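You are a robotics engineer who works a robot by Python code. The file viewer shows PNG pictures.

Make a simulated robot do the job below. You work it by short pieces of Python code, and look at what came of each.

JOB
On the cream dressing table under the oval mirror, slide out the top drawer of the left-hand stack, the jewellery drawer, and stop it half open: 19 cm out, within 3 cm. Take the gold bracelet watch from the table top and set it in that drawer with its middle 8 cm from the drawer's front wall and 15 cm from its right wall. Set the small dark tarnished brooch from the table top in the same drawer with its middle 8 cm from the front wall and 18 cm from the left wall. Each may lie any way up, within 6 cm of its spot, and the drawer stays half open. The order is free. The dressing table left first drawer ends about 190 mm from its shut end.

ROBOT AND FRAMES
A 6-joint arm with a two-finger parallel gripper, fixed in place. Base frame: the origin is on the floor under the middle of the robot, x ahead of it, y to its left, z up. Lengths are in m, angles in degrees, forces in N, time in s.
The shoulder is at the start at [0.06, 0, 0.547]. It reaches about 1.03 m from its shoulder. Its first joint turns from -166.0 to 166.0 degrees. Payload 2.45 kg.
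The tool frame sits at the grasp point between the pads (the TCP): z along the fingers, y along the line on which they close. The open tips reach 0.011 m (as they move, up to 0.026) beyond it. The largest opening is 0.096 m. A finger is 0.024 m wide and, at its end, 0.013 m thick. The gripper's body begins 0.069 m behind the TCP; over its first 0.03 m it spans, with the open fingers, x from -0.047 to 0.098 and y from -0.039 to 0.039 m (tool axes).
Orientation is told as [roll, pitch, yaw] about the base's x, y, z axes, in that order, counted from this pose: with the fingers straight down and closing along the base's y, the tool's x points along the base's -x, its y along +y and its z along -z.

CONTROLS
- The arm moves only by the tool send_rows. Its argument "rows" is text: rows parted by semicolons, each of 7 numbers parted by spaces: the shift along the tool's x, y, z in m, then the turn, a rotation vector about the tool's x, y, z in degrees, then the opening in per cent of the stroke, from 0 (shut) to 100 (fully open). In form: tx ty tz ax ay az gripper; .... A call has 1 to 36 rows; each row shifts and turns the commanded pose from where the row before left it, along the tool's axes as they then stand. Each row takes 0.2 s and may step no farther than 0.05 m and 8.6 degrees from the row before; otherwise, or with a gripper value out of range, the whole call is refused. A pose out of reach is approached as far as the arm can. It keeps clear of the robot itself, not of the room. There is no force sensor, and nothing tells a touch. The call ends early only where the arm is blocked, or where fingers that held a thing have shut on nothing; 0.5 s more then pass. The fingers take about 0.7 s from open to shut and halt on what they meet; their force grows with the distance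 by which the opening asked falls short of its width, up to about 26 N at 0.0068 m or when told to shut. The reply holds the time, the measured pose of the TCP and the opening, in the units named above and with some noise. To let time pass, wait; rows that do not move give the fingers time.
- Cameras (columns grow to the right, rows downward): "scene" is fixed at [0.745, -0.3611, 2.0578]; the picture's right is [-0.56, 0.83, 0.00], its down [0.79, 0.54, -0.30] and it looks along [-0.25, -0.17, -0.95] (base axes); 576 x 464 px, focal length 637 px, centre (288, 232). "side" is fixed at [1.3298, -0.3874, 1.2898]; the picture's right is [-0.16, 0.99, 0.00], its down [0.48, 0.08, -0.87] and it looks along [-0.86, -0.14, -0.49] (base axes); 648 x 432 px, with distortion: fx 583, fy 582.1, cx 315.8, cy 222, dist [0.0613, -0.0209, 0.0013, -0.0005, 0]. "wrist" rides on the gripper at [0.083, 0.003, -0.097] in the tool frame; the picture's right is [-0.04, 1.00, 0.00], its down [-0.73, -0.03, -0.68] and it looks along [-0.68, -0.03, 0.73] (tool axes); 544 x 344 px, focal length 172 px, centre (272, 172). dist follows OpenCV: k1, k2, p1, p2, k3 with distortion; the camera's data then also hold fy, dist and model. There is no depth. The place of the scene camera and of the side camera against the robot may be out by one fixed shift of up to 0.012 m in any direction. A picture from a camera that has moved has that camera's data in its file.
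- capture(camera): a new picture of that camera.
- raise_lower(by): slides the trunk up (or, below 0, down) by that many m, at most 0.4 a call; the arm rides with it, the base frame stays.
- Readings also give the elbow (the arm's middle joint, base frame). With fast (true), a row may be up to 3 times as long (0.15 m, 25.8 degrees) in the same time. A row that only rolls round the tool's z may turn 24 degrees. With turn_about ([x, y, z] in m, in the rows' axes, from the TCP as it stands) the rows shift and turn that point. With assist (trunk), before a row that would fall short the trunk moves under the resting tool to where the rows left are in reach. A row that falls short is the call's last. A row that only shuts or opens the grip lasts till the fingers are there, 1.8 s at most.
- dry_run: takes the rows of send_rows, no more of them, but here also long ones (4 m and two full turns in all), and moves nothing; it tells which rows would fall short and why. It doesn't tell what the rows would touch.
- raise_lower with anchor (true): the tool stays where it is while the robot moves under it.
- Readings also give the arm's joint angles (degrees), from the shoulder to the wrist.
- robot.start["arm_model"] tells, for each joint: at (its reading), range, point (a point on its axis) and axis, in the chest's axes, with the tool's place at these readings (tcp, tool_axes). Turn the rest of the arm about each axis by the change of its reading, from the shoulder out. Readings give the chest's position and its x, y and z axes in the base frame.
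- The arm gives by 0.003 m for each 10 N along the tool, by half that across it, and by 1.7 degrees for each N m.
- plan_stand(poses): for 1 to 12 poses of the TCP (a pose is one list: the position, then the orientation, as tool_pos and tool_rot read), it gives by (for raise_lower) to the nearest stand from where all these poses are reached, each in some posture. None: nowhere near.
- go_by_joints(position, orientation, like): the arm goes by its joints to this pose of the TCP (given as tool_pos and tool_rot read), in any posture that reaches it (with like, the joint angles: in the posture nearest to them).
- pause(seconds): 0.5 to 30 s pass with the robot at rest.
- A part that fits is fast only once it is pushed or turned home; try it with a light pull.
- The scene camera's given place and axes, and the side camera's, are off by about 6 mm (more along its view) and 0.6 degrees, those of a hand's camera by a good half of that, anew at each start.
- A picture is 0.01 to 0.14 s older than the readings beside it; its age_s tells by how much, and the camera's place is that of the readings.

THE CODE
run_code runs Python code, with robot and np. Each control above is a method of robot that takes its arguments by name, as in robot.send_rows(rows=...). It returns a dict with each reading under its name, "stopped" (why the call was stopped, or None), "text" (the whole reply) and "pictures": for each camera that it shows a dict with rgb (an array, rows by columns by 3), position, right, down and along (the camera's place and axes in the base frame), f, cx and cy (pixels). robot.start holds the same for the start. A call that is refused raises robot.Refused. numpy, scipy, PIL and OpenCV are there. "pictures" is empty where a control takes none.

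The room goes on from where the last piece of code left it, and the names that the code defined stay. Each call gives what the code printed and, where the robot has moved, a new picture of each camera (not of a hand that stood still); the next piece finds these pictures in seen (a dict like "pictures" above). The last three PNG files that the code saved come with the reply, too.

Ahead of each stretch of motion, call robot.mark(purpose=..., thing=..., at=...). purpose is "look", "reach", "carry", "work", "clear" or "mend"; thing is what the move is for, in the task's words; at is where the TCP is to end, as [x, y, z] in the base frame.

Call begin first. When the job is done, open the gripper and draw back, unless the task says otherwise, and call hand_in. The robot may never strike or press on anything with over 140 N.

Request:
begin()

```text
The code runs in /workdir/runs/start0.
clock: 0.0
tool_pos: [0.4551, -0.2097, 0.8576]
tool_rot: [0.0, -0.1, 0.0]
grip_width: 0.096
joint angles: [28.0, 5.7, 0.0, 71.7, 0.0, 102.5, -28.0]
elbow: [0.1308, -0.0377, 0.9598]
trunk travel left (down, up): [-0.082, 0.068]
chest position: [-0.001, -0.0005, 0.547]
chest axes: [[1.0, -0.0004, 0.0], [0.0004, 1.0, 0.0], [0.0, 0.0, 1.0]]
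at 0 s; pictures: scene, wrist, side
```

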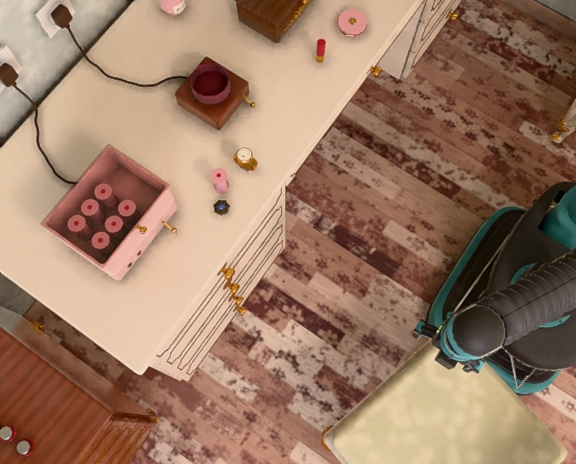

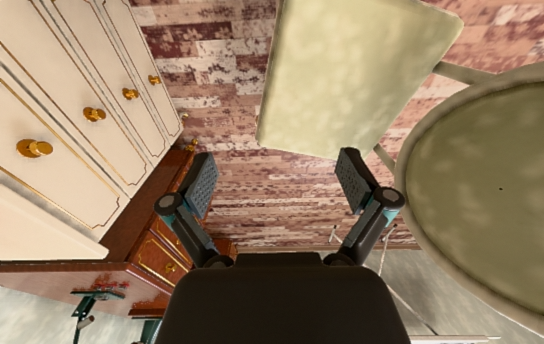

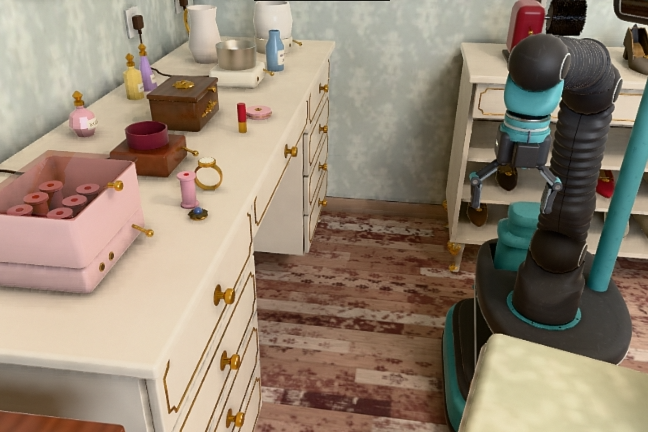

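```python
from PIL import Image
import cv2, json, os
S=robot.start
print({k:v for k,v in S.items() if k not in('pictures',)})
for c,p in S['pictures'].items():
    print(c,{k:v for k,v in p.items() if k!='rgb'})
def up(p,name,box=None,s=3):
    im=Image.fromarray(p['rgb'] if isinstance(p,dict) else p)
    if box: im=im.crop(box)
    im=im.resize((int(im.width*s),int(im.height*s)),Image.BICUBIC); im.save(name)
P0=S['pictures']
up(P0['scene'],'a.png',s=2.5);up(P0['side'],'b.png',s=2.5);up(P0['wrist'],'c.png',s=2.5)
```

```text
{'stopped': None, 'text': 'clock: 0.0\ntool_pos: [0.4551, -0.2097, 0.8576]\ntool_rot: [0.0, -0.1, 0.0]\ngrip_width: 0.096\njoint angles: [28.0, 5.7, 0.0, 71.7, 0.0, 102.5, -28.0]\nelbow: [0.1308, -0.0377, 0.9598]\ntrunk travel left (down, up): [-0.082, 0.068]\nchest position: [-0.001, -0.0005, 0.547]\nchest axes: [[1.0, -0.0004, 0.0], [0.0004, 1.0, 0.0], [0.0, 0.0, 1.0]]', 'clock': 0.0, 'tool_pos': [0.4551, -0.2097, 0.8576], 'tool_rot': [0.0, -0.1, 0.0], 'grip_width': 0.096, 'joint angles': [28.0, 5.7, 0.0, 71.7, 0.0, 102.5, -28.0], 'elbow': [0.1308, -0.0377, 0.9598], 'trunk travel left (down, up)': [-0.082, 0.068], 'chest position': [-0.001, -0.0005, 0.547], 'chest axes': [[1.0, -0.0004, 0.0], [0.0004, 1.0, 0.0], [0.0, 0.0, 1.0]], 'arm_model': {'at': [27.99, 5.74, 0.0, 71.73, 0.0, 102.53, -27.98], 'range': [[-164.0, 164.0], [-84.0, 118.0], [0.0, 0.0], [2.0, 147.0], [-164.0, 164.0], [-115.0, 115.0], [-172.0, 172.0]], 'point': [[0.06, 0.0, -0.1749], [0.06, 0.0, 0.0001], [0.071, -0.0059, 0.1242], [0.1319, -0.0382, 0.41], [0.2301, -0.0904, 0.4758], [0.4552, -0.2101, 0.5324], [0.4552, -0.2101, 0.4624]], 'axis': [[0.0, 0.0, -1.0], [0.4694, 0.883, 0.0], [0.0, 0.0, 0.0], [0.4694, 0.883, 0.0], [0.8619, -0.4582, 0.217], [0.4694, 0.883, 0.0], [0.0001, -0.0001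, -1.0]], 'slides': [False, False, False, False, False, False, False], 'tcp': [0.4552, -0.2101, 0.3108], 'tool_axes': [[-1.0, 0.0003, -0.0001], [0.0003, 1.0, -0.0001], [0.0001, -0.0001, -1.0]]}}
scene {'position': array([ 0.745 , -0.3611,  2.0578]), 'right': array([-0.5649,  0.8252,  0.    ]), 'down': array([ 0.7861,  0.5381, -0.3042]), 'along': array([-0.2511, -0.1719, -0.9526]), 'f': 637.4, 'cx': 288.0, 'cy': 232.0, 'age_s': 0.12}
wrist {'position': array([ 0.3727, -0.2072,  0.9531]), 'right': array([0.042 , 0.9992, 0.0016]), 'down': array([ 0.7334, -0.0319,  0.6792]), 'along': array([ 0.6786, -0.0273, -0.734 ]), 'f': 172.1, 'cx': 272.0, 'cy': 172.0, 'age_s': 0.115}
side {'position': array([ 1.3298, -0.3874,  1.2898]), 'right': array([-0.1564,  0.9877,  0.    ]), 'down': array([ 0.485 ,  0.0768, -0.8711]), 'along': array([-0.8604, -0.1363, -0.4911]), 'f': 583.0, 'cx': 315.8, 'cy': 222.0, 'fy': 582.1, 'dist': array([ 0.0613, -0.0209,  0.0013, -0.0005,  0.    ]), 'model': 'radial', 'age_s': 0.12}
at 0 s; pictures: a.png, b.png, c.png
```

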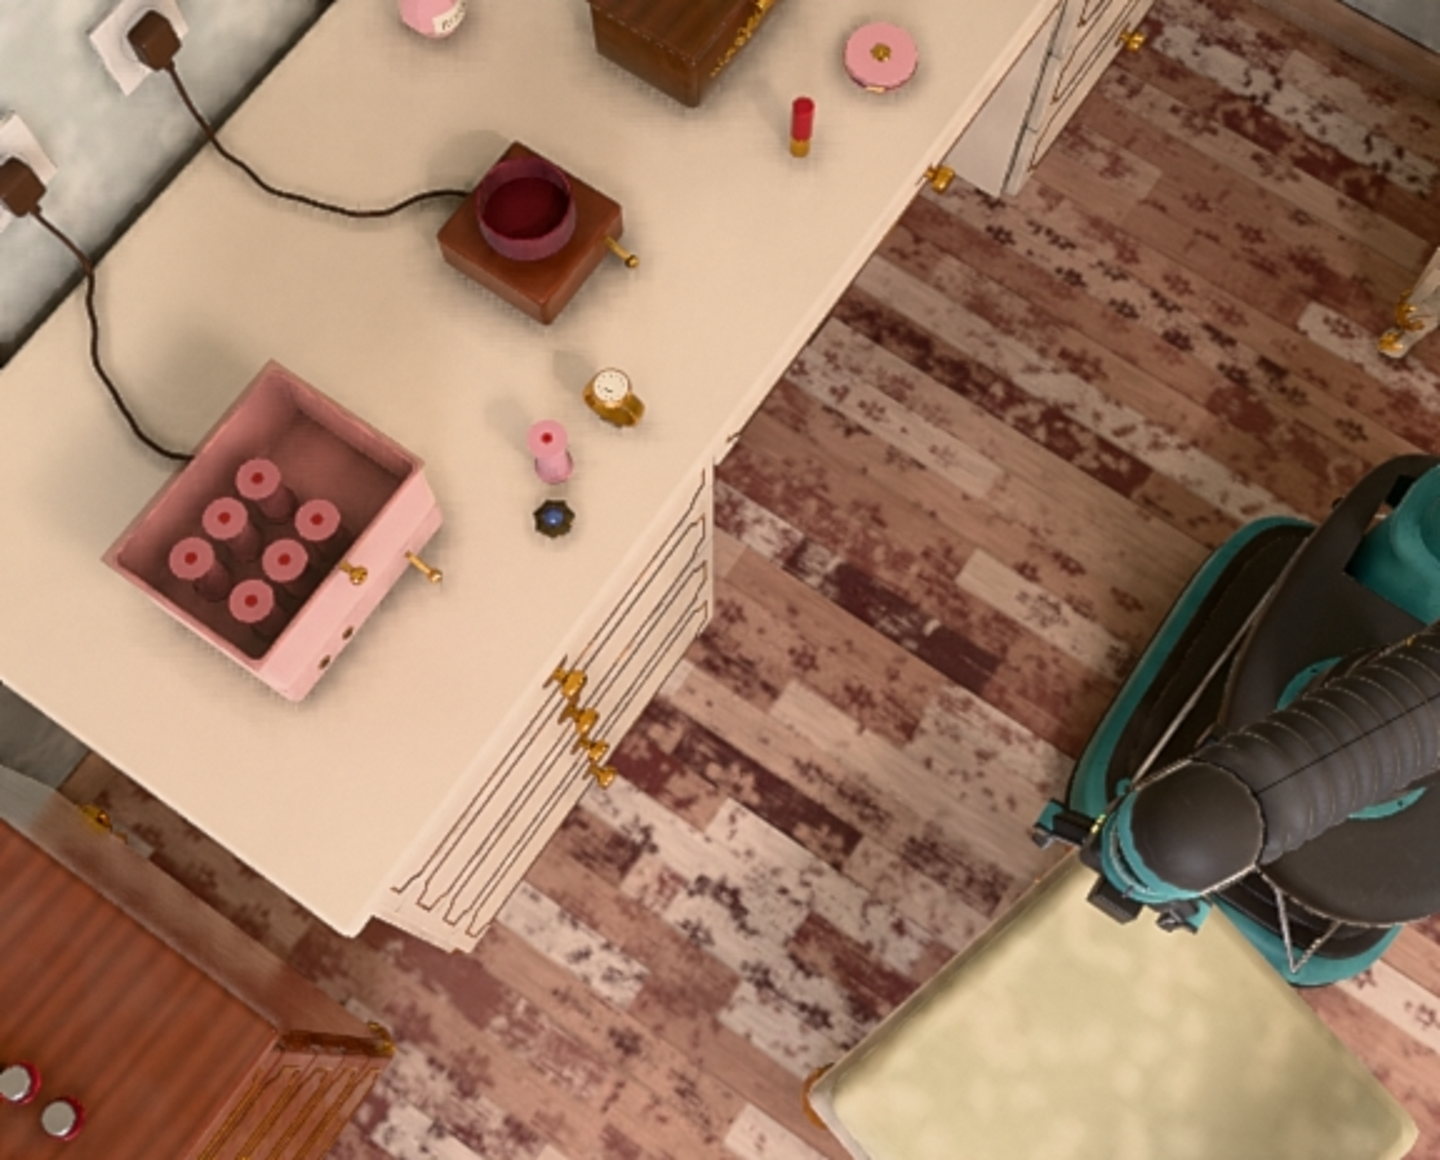

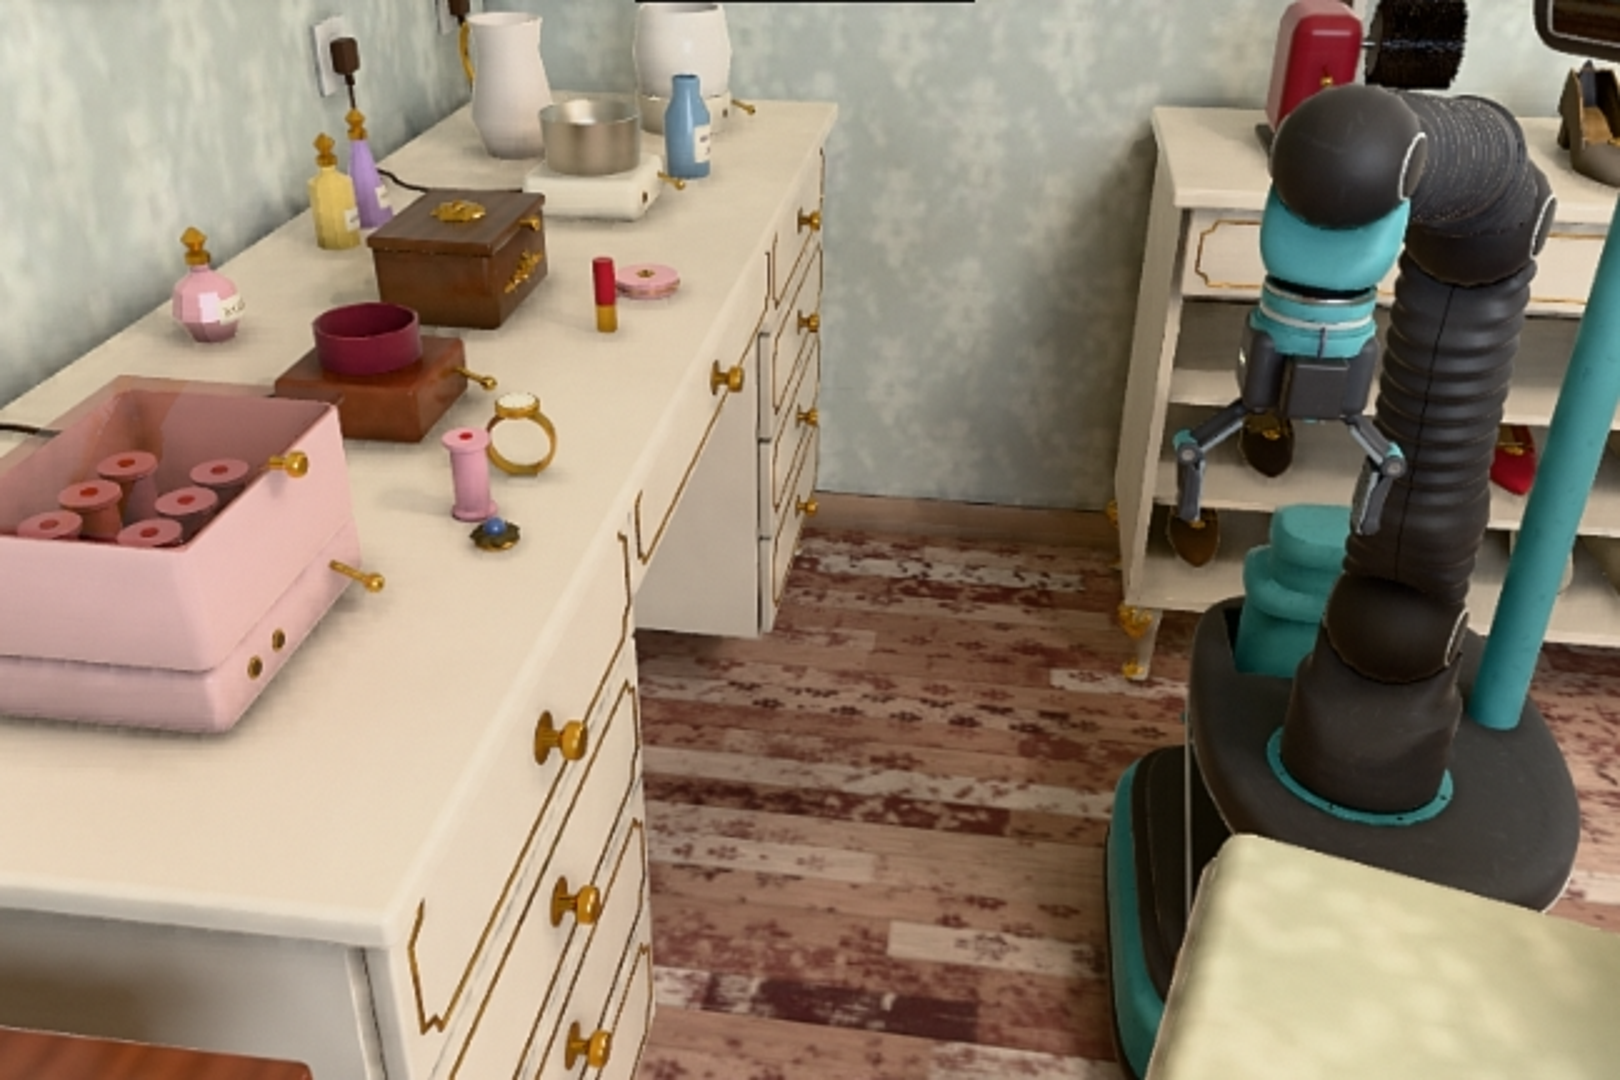

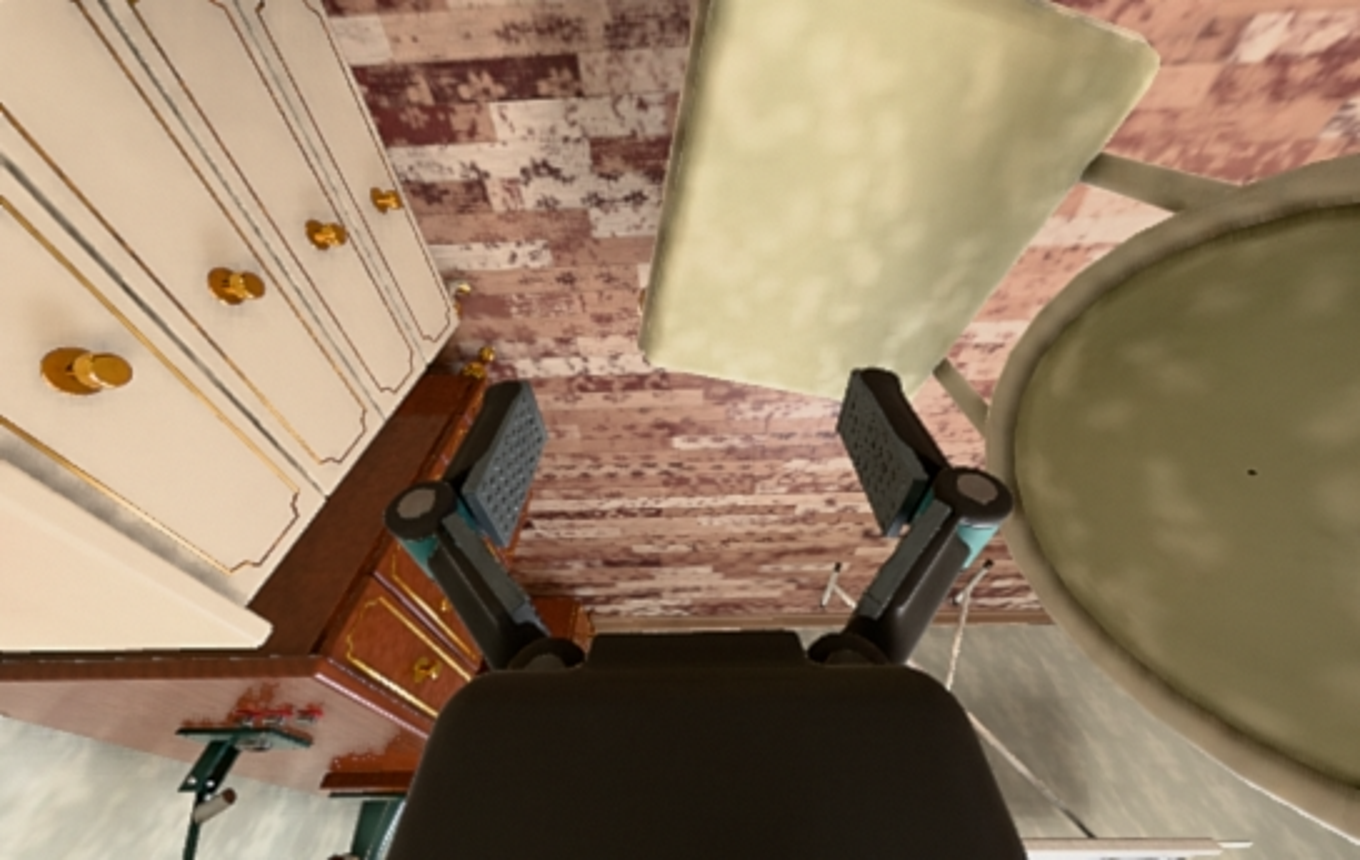

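```python
from PIL import ImageDraw
def ray(p,u,v):
    if 'dist' in p:
        K=np.array([[p['f'],0,p['cx']],[0,p['fy'],p['cy']],[0,0,1]])
        x,y=cv2.undistortPoints(np.array([[[u,v]]],float),K,np.array(p['dist']))[0,0]
    else: x,y=(u-p['cx'])/p['f'],(v-p['cy'])/p['f']
    d=x*np.array(p['right'])+y*np.array(p['down'])+np.array(p['along'])
    return np.array(p['position']),d/np.linalg.norm(d)
def proj(p,X):
    X=np.array(X,float)-p['position']; c=np.array([X@p['right'],X@p['down'],X@p['along']])
    if 'dist' in p:
        K=np.array([[p['f'],0,p['cx']],[0,p['fy'],p['cy']],[0,0,1]])
        return cv2.projectPoints(c[None],np.zeros(3),np.zeros(3),K,np.array(p['dist']))[0][0,0]
    return np.array([p['cx']+p['f']*c[0]/c[2],p['cy']+p['f']*c[1]/c[2]])
def tri(*obs):
    A=np.zeros((3,3));b=np.zeros(3);rs=[]
    for p,u,v in obs:
        o,d=ray(p,u,v);M=np.eye(3)-np.outer(d,d);A+=M;b+=M@o;rs.append((o,M))
    X=np.linalg.solve(A,b)
    return X.round(4),[round(float(np.linalg.norm(M@(X-o))),4) for o,M in rs]
def onz(p,u,v,z):
    o,d=ray(p,u,v);return (o+d*(z-o[2])/d[2]).round(4)
def ony(p,u,v,y):
    o,d=ray(p,u,v);return (o+d*(y-o[1])/d[1]).round(4)
def avg(cam,n=6):
    ps=[robot.capture(camera=cam)['pictures'][cam] for i in range(n)]
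    p=dict(ps[-1]);p['rgb']=np.mean([q['rgb'].astype(float) for q in ps],0).round().astype(np.uint8)
    for k in('position','right','down','along'): p[k]=np.mean([q[k] for q in ps],0)
    return p
def zoom(p,name,box,s=8,step=10,pts=None):
    im=Image.fromarray(p['rgb']).crop(box);im=im.resize((im.width*s,im.height*s),Image.BICUBIC)
    d=ImageDraw.Draw(im)
    for u in range(-(-box[0]//step)*step,box[2],step):
        d.line([((u-box[0])*s,0),((u-box[0])*s,8)],fill=(0,0,255));d.text(((u-box[0])*s+2,8),str(u),fill=(0,0,255))
        for v in range(-(-box[1]//step)*step,box[3],step):
            x,y=(u-box[0])*s,(v-box[1])*s;d.ellipse([x-1,y-1,x+1,y+1],fill=(0,120,255))
    for v in range(-(-box[1]//step)*step,box[3],step):
        d.line([(0,(v-box[1])*s),(8,(v-box[1])*s)],fill=(0,0,255));d.text((10,(v-box[1])*s),str(v),fill=(0,0,255))
    if pts is not None:
        for X in pts:
            u,v=proj(p,X);x,y=(u-box[0])*s,(v-box[1])*s;d.ellipse([x-2,y-2,x+2,y+2],fill=(0,255,0))
    im.save(name)
A={c:avg(c) for c in('scene','side','wrist')}
zoom(A['scene'],'a.png',(180,130,310,330),s=7)
zoom(A['side'],'b.png',(160,140,280,240),s=10)
zoom(A['side'],'c.png',(140,250,280,432),s=7)
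```

```text
at 0 s; pictures: a.png, b.png, c.png
```

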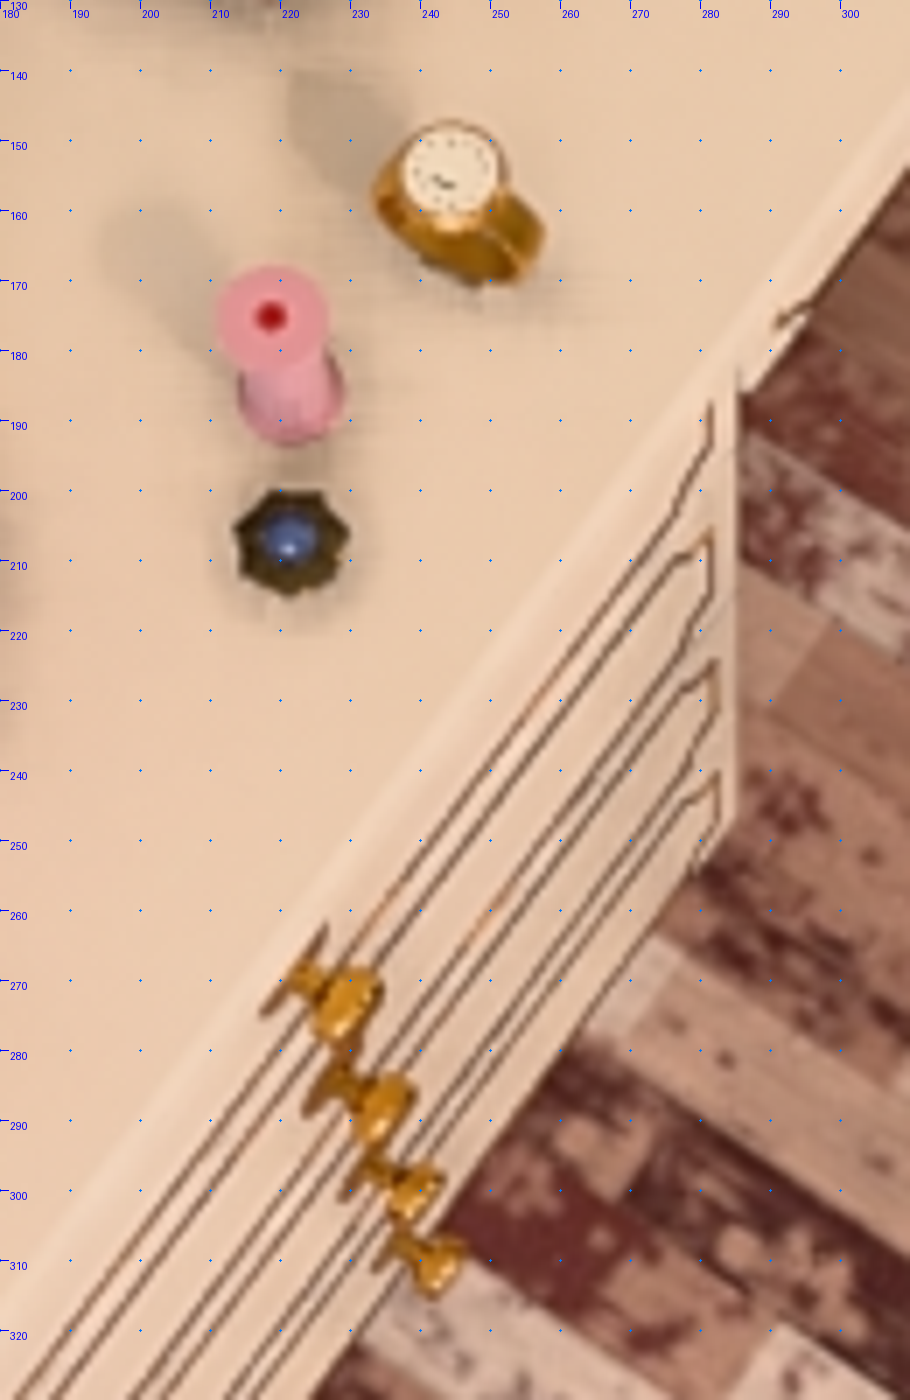

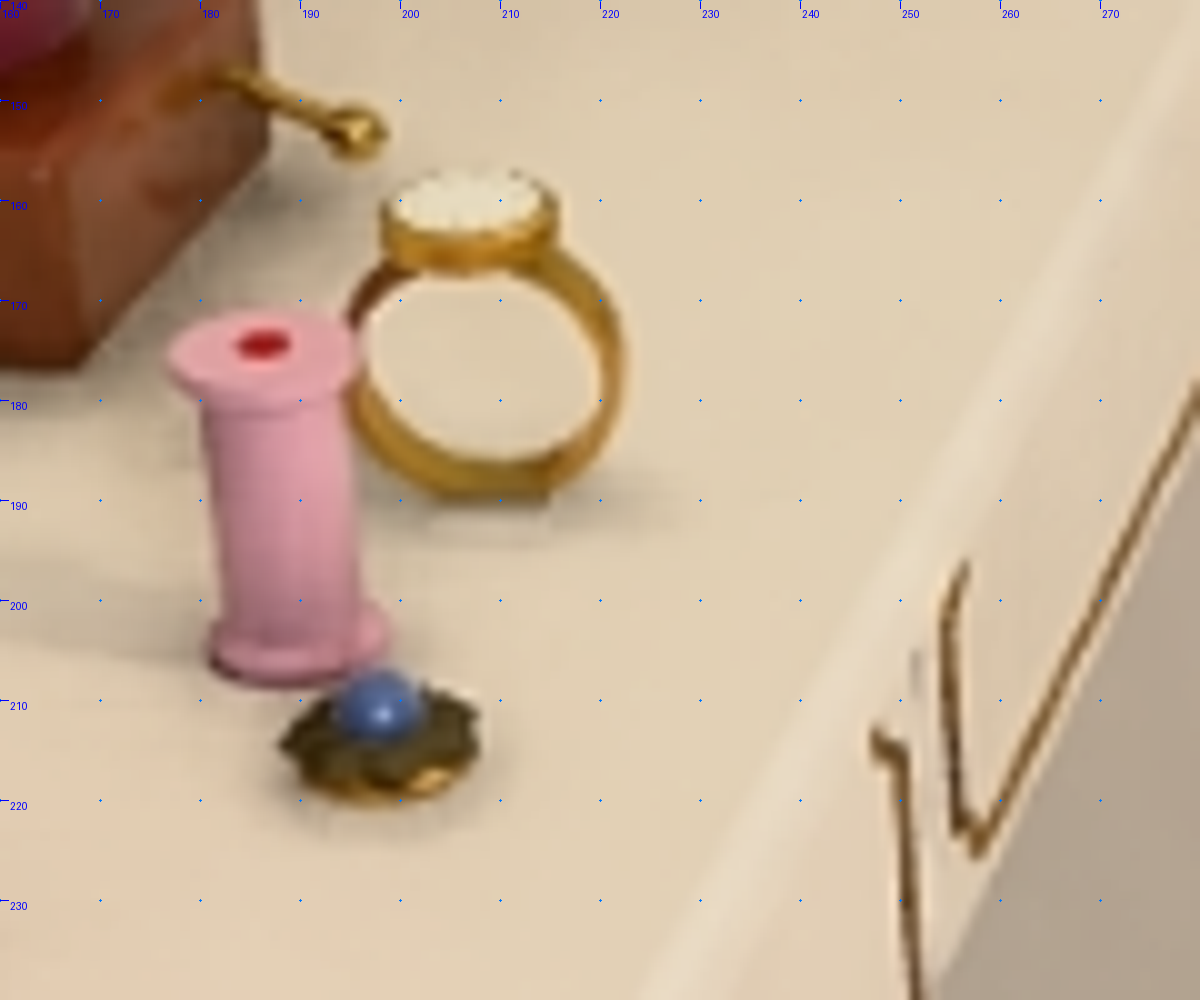

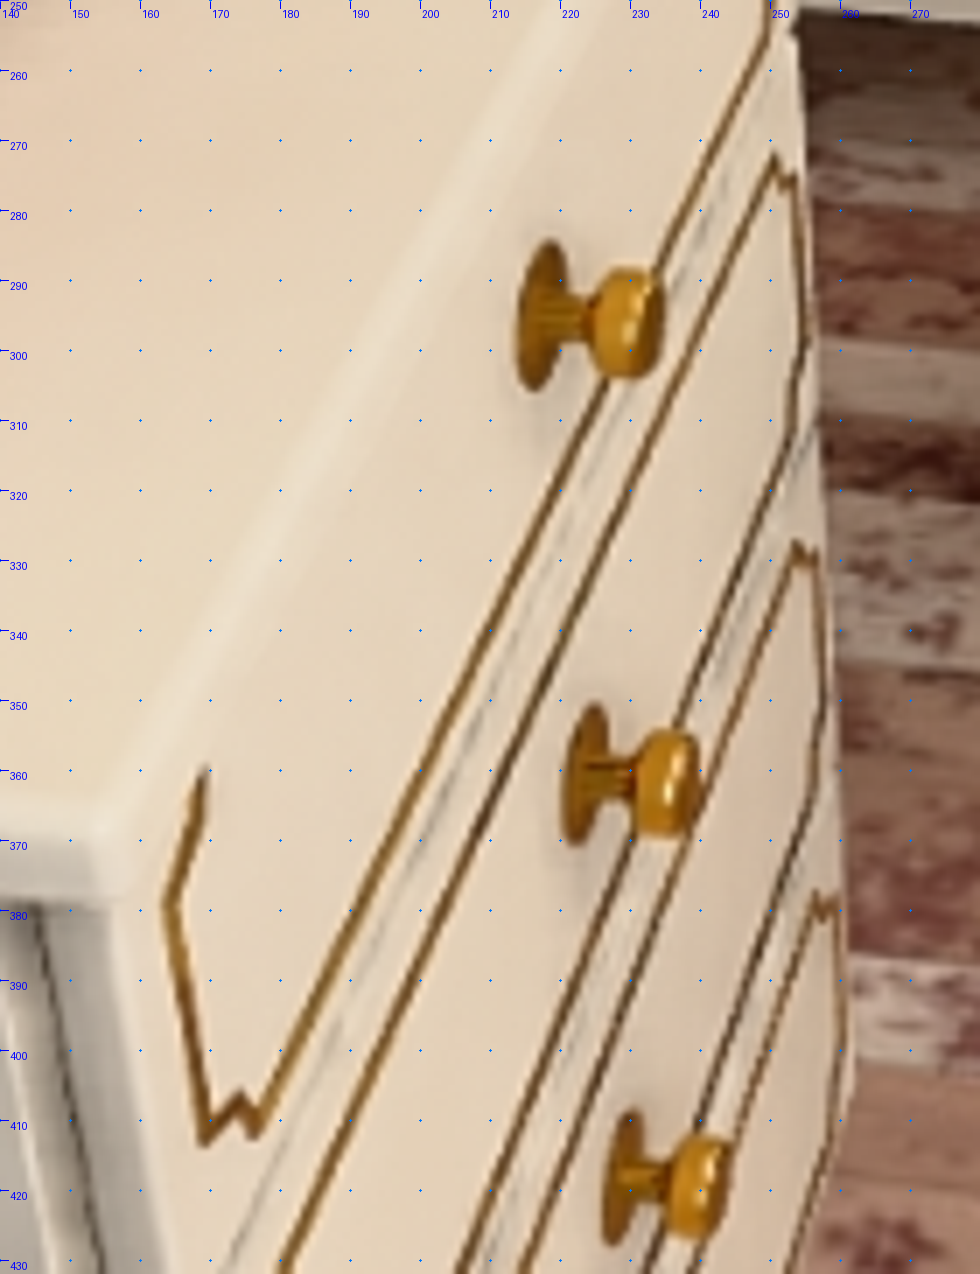

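```python
sc,sd,wr=A['scene'],A['side'],A['wrist']
print('knob1',tri((sc,229.5,273.3),(sd,229.5,296)), tri((sc,229.5,273.3),(sd,229.5,296),(wr,43.5,148.3)))
print('plate1',tri((sc,222,269),(sd,217.3,295)), tri((sc,222,269),(sd,217.3,295),(wr,29,148)))
print('knob2',tri((sc,234.6,288.2),(sd,235.3,362)),tri((sc,234.6,288.2),(sd,235.3,362),(wr,99,114.5)))
print('knob3',tri((sc,238.8,300.3),(sd,239.7,419.5)))
print('watchface',tri((sc,244.4,154.3),(sd,206.9,160)))
print('roller top',tri((sc,218.8,175),(sd,186.4,174.4)))
print('roller bot',tri((sc,221.5,186),(sd,190,204)))
print('stone',tri((sc,221.2,206.7),(sd,198,210.3)))
print('corner',tri((sc,141,373),(sd,155,367)))
print('lever ball',tri((sc,252.4,104.4),(sd,195.7,153.2)))
print('lever ball2',tri((sc,174.4,230),(sd,149.5,232.5)))
print('midknob',tri((sc,376.5,71.5),(sd,294,151.5)))
zoom(A['wrist'],'a.png',(0,40,200,280),s=6)
zoom(A['scene'],'b.png',(110,300,240,410),s=8)
zoom(A['scene'],'c.png',(390,290,520,410),s=8,pts=[[0.4551,-0.2097+s*0.048,0.8576] for s in(-1,1)])
```

```text
knob1 (array([ 0.5339, -0.6655,  0.6728]), [0.0013, 0.0013]) (array([ 0.541 , -0.6617,  0.6778]), [0.0066, 0.0026, 0.0073])
plate1 (array([ 0.5358, -0.6859,  0.6738]), [0.0023, 0.0023]) (array([ 0.5405, -0.6835,  0.6783]), [0.0045, 0.0027, 0.0038])
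knob2 (array([ 0.534 , -0.6658,  0.5199]), [0.0007, 0.0007]) (array([ 0.5409, -0.6622,  0.5276]), [0.0061, 0.0018, 0.0059])
knob3 (array([ 0.5337, -0.6669,  0.368 ]), [0.0006, 0.0006])
watchface (array([ 0.3357, -0.7545,  0.8408]), [0.0026, 0.0026])
roller top (array([ 0.4032, -0.7712,  0.8398]), [0.0026, 0.0026])
roller bot (array([ 0.4034, -0.7714,  0.7787]), [0.0023, 0.0023])
stone (array([ 0.4447, -0.7406,  0.7898]), [0.0023, 0.0023])
corner (array([ 0.8129, -0.6714,  0.7671]), [0.0026, 0.0026])
lever ball (array([ 0.2138, -0.8233,  0.7999]), [0.0027, 0.0027])
lever ball2 (array([ 0.543 , -0.7891,  0.7959]), [0.0027, 0.0027])
midknob (array([-0.0744, -0.6644,  0.6966]), [0.0036, 0.0036])
at 0 s; pictures: a.png, b.png, c.png
```

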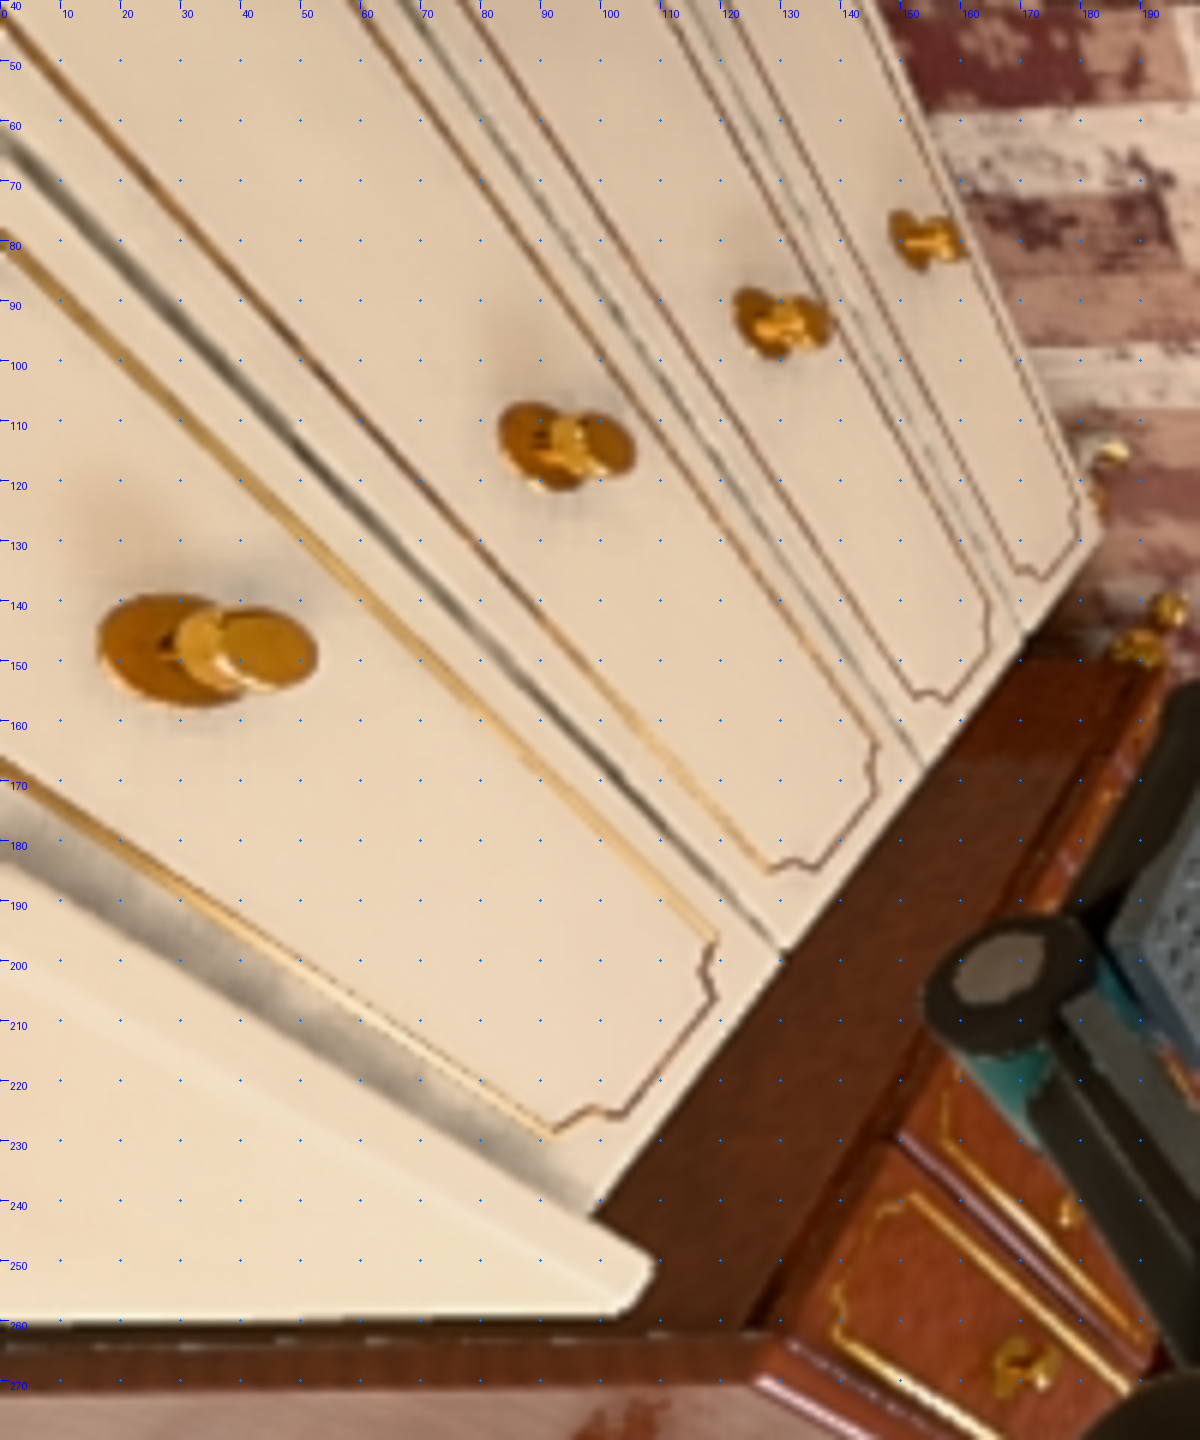

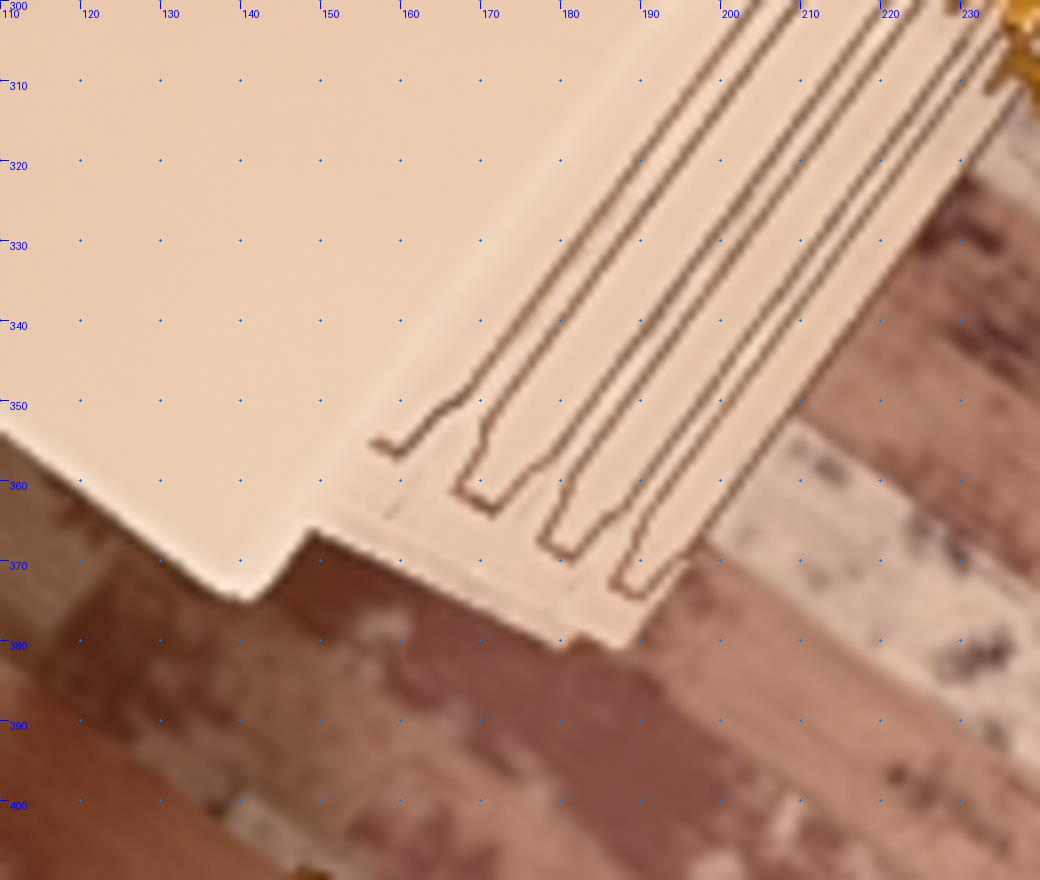

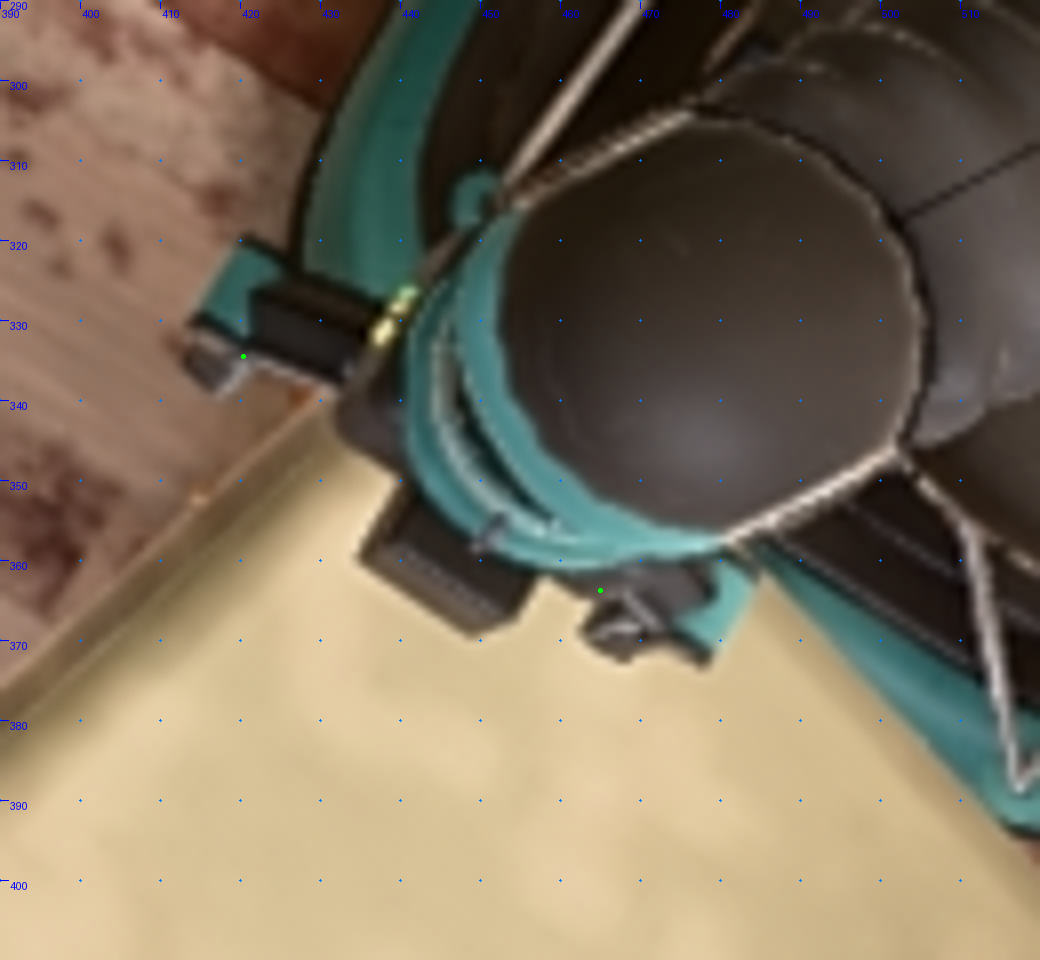

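```python
from scipy.spatial.transform import Rotation as Rot, Slerp
from scipy.interpolate import PchipInterpolator, CubicSpline
R0=np.diag([-1.,1,-1])
def Rof(rpy): return Rot.from_euler('xyz',rpy,degrees=True).as_matrix()@R0
def rpyof(R): return Rot.from_matrix(R@R0.T).as_euler('xyz',degrees=True)
last=S
def cur(): return np.array(last['tool_pos']),Rof(last['tool_rot'])
def rows_from(p,R,poses):
    out=[]
    for q,Q,g in poses:
        t=R.T@(q-p);a=Rot.from_matrix(R.T@Q).as_rotvec(degrees=True)
        out.append(' '.join(['%.5f'%x for x in t]+['%.3f'%x for x in a]+['%.1f'%g]));p,R=q,Q
    return '; '.join(out)
def ease(n,ramp=3):
    w=np.array([min(1,(i+.7)/ramp,(n-i-.3)/ramp) for i in range(n)]);return np.cumsum(w)/w.sum()
def bez(cp,t):
    cp=[np.array(c,float) for c in cp]
    while len(cp)>1: cp=[a*(1-t)+b*t for a,b in zip(cp[:-1],cp[1:])]
    return cp[0]
def timed(fn,v=0.04,w=7.5,ramp=3):
    # fn(t)->(p,R,g); resample at an even pace with eased ends
    ts=np.linspace(0,1,401);ps=[fn(t) for t in ts]
    vv=v if callable(v) else (lambda t:v)
    c=[0]+[max(np.linalg.norm(b[0]-a[0])/vv(t),np.degrees(Rot.from_matrix(a[1].T@b[1]).magnitude())/w,1e-6) for a,b,t in zip(ps[:-1],ps[1:],ts)]
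    c=np.cumsum(c);n=2
    while np.diff(np.r_[0,ease(n,ramp)]).max()*c[-1]>1 : n+=1
    return [fn(np.interp(s*c[-1],c,ts)) for s in ease(n,ramp)]
def sm(t,a=0,b=1):
    t=np.clip((t-a)/(b-a),0,1);return t*t*(3-2*t)
def slerp(Ra,Rb,t): return Ra@Rot.from_rotvec(Rot.from_matrix(Ra.T@Rb).as_rotvec()*t).as_matrix()
def send(poses,**k):
    global last
    p,R=cur();last=robot.send_rows(rows=rows_from(p,R,poses),**k);print(last['text']);return last
def dry(poses):
    p,R=cur();print(robot.dry_run(rows=rows_from(p,R,poses))['text'])
a=np.radians(35)
zk=np.array([0,-np.cos(a),-np.sin(a)]);xk=np.array([0,np.sin(a),-np.cos(a)]);Rk=np.c_[xk,np.cross(zk,xk),zk]
print(rpyof(Rk))
K=np.array([0.541,-0.662,0.678])
pre=K-zk*0.075
p0,Rs=cur()
path1=timed(lambda t:(bez([p0,p0+[0.04,-0.12,-0.02],pre-zk*0.10,pre],t),slerp(Rs,Rk,t),100-38*t))
print(len(path1))
dry(path1+[(K-zk*.012,Rk,62),(K-zk*.012+[0,.19,0],Rk,0),(K-zk*.07+[0,.19,0],Rk,60)])
print(robot.plan_stand(poses=[list(K)+list(rpyof(Rk)),[.445,-.74,.80,0,0,25],[.445,-.74,.90,0,0,25],[.336,-.755,.81,0,0,0],[.336,-.755,.90,0,0,0],[.58,-.594,.63,0,0,0],[.58,-.594,.86,0,0,0],[.46,-.594,.64,0,0,0]])['text'])
print('seat corners',tri((sc,325,440),(wr,257,141)),tri((sd,492,336),(sc,450,335)))
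print('box corners',tri((sc,169.5,185),(sd,134.5,161)),tri((sc,104,269.5),(sd,72,221.5)),tri((sc,143,230),(sd,118,185.5)))
```

```text
[  0. -55. -90.]
17
every row is in reach
by: None
seat corners (array([ 0.7036, -0.2774,  0.4292]), [0.0039, 0.0039]) (array([ 0.3204, -0.1668,  0.4701]), [0.0035, 0.0035])
box corners (array([ 0.4923, -0.8193,  0.9007]), [0.0041, 0.0041]) (array([ 0.6966, -0.8165,  0.8997]), [0.0039, 0.0039]) (array([ 0.5944, -0.8006,  0.9063]), [0.0023, 0.0023])
at 0 s; pictures: scene, wrist, side
```

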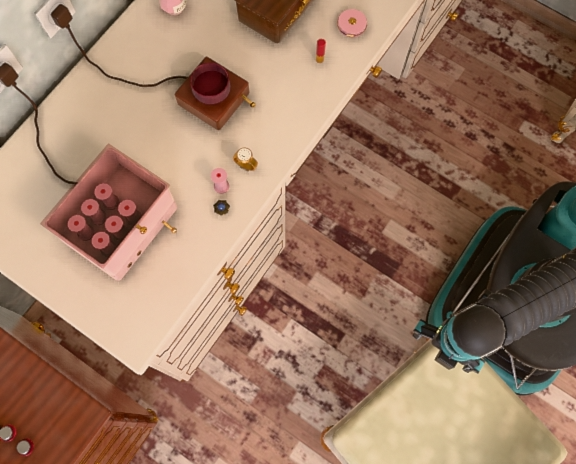

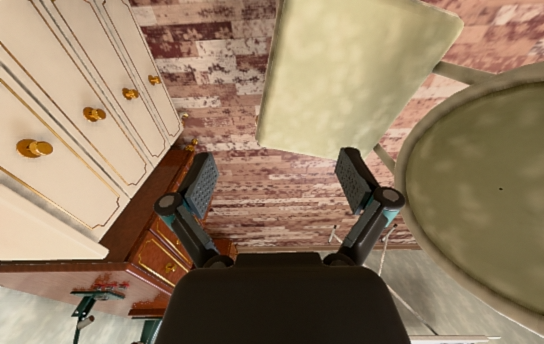

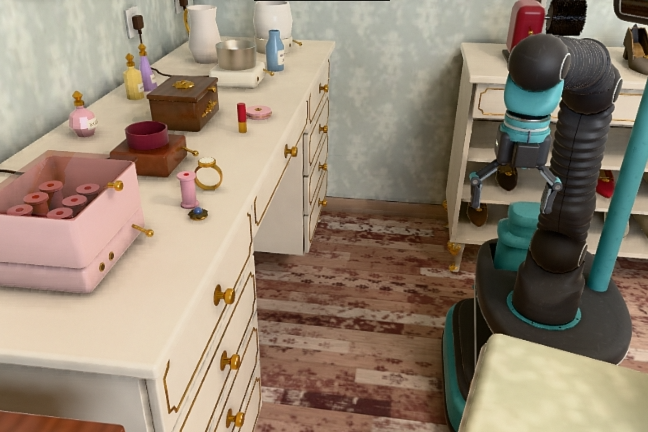

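```python
robot.mark(purpose='reach',thing='knob of the jewellery drawer',at=[float(x) for x in (K-zk*.012)])
send(path1)
B={c:avg(c) for c in('scene','side','wrist')}
up(B['wrist'],'a.png',s=2.5)
zoom(B['side'],'b.png',(200,130,420,340),s=5,pts=[cur()[0],B['wrist']['position']])
zoom(B['scene'],'c.png',(200,230,380,380),s=6,pts=[cur()[0]])
```

```text
clock: 3.9
tool_pos: [0.5416, -0.601, 0.7197]
tool_rot: [0.1, -54.9, -90.0]
grip_width: 0.0612
joint angles: [41.1, 31.8, 0.0, 68.9, -53.2, 50.5, 73.7]
elbow: [0.2529, -0.1663, 0.8781]
joints allow a turn about the tool's z of: [100.0, -240.0]
trunk travel left (down, up): [-0.082, 0.068]
chest position: [-0.001, -0.0006, 0.547]
chest axes: [[1.0, 0.0, -0.0001], [0.0, 1.0, 0.0002], [0.0001, -0.0002, 1.0]]
at 4 s; pictures: scene, wrist, side, a.png, b.png, c.png
```

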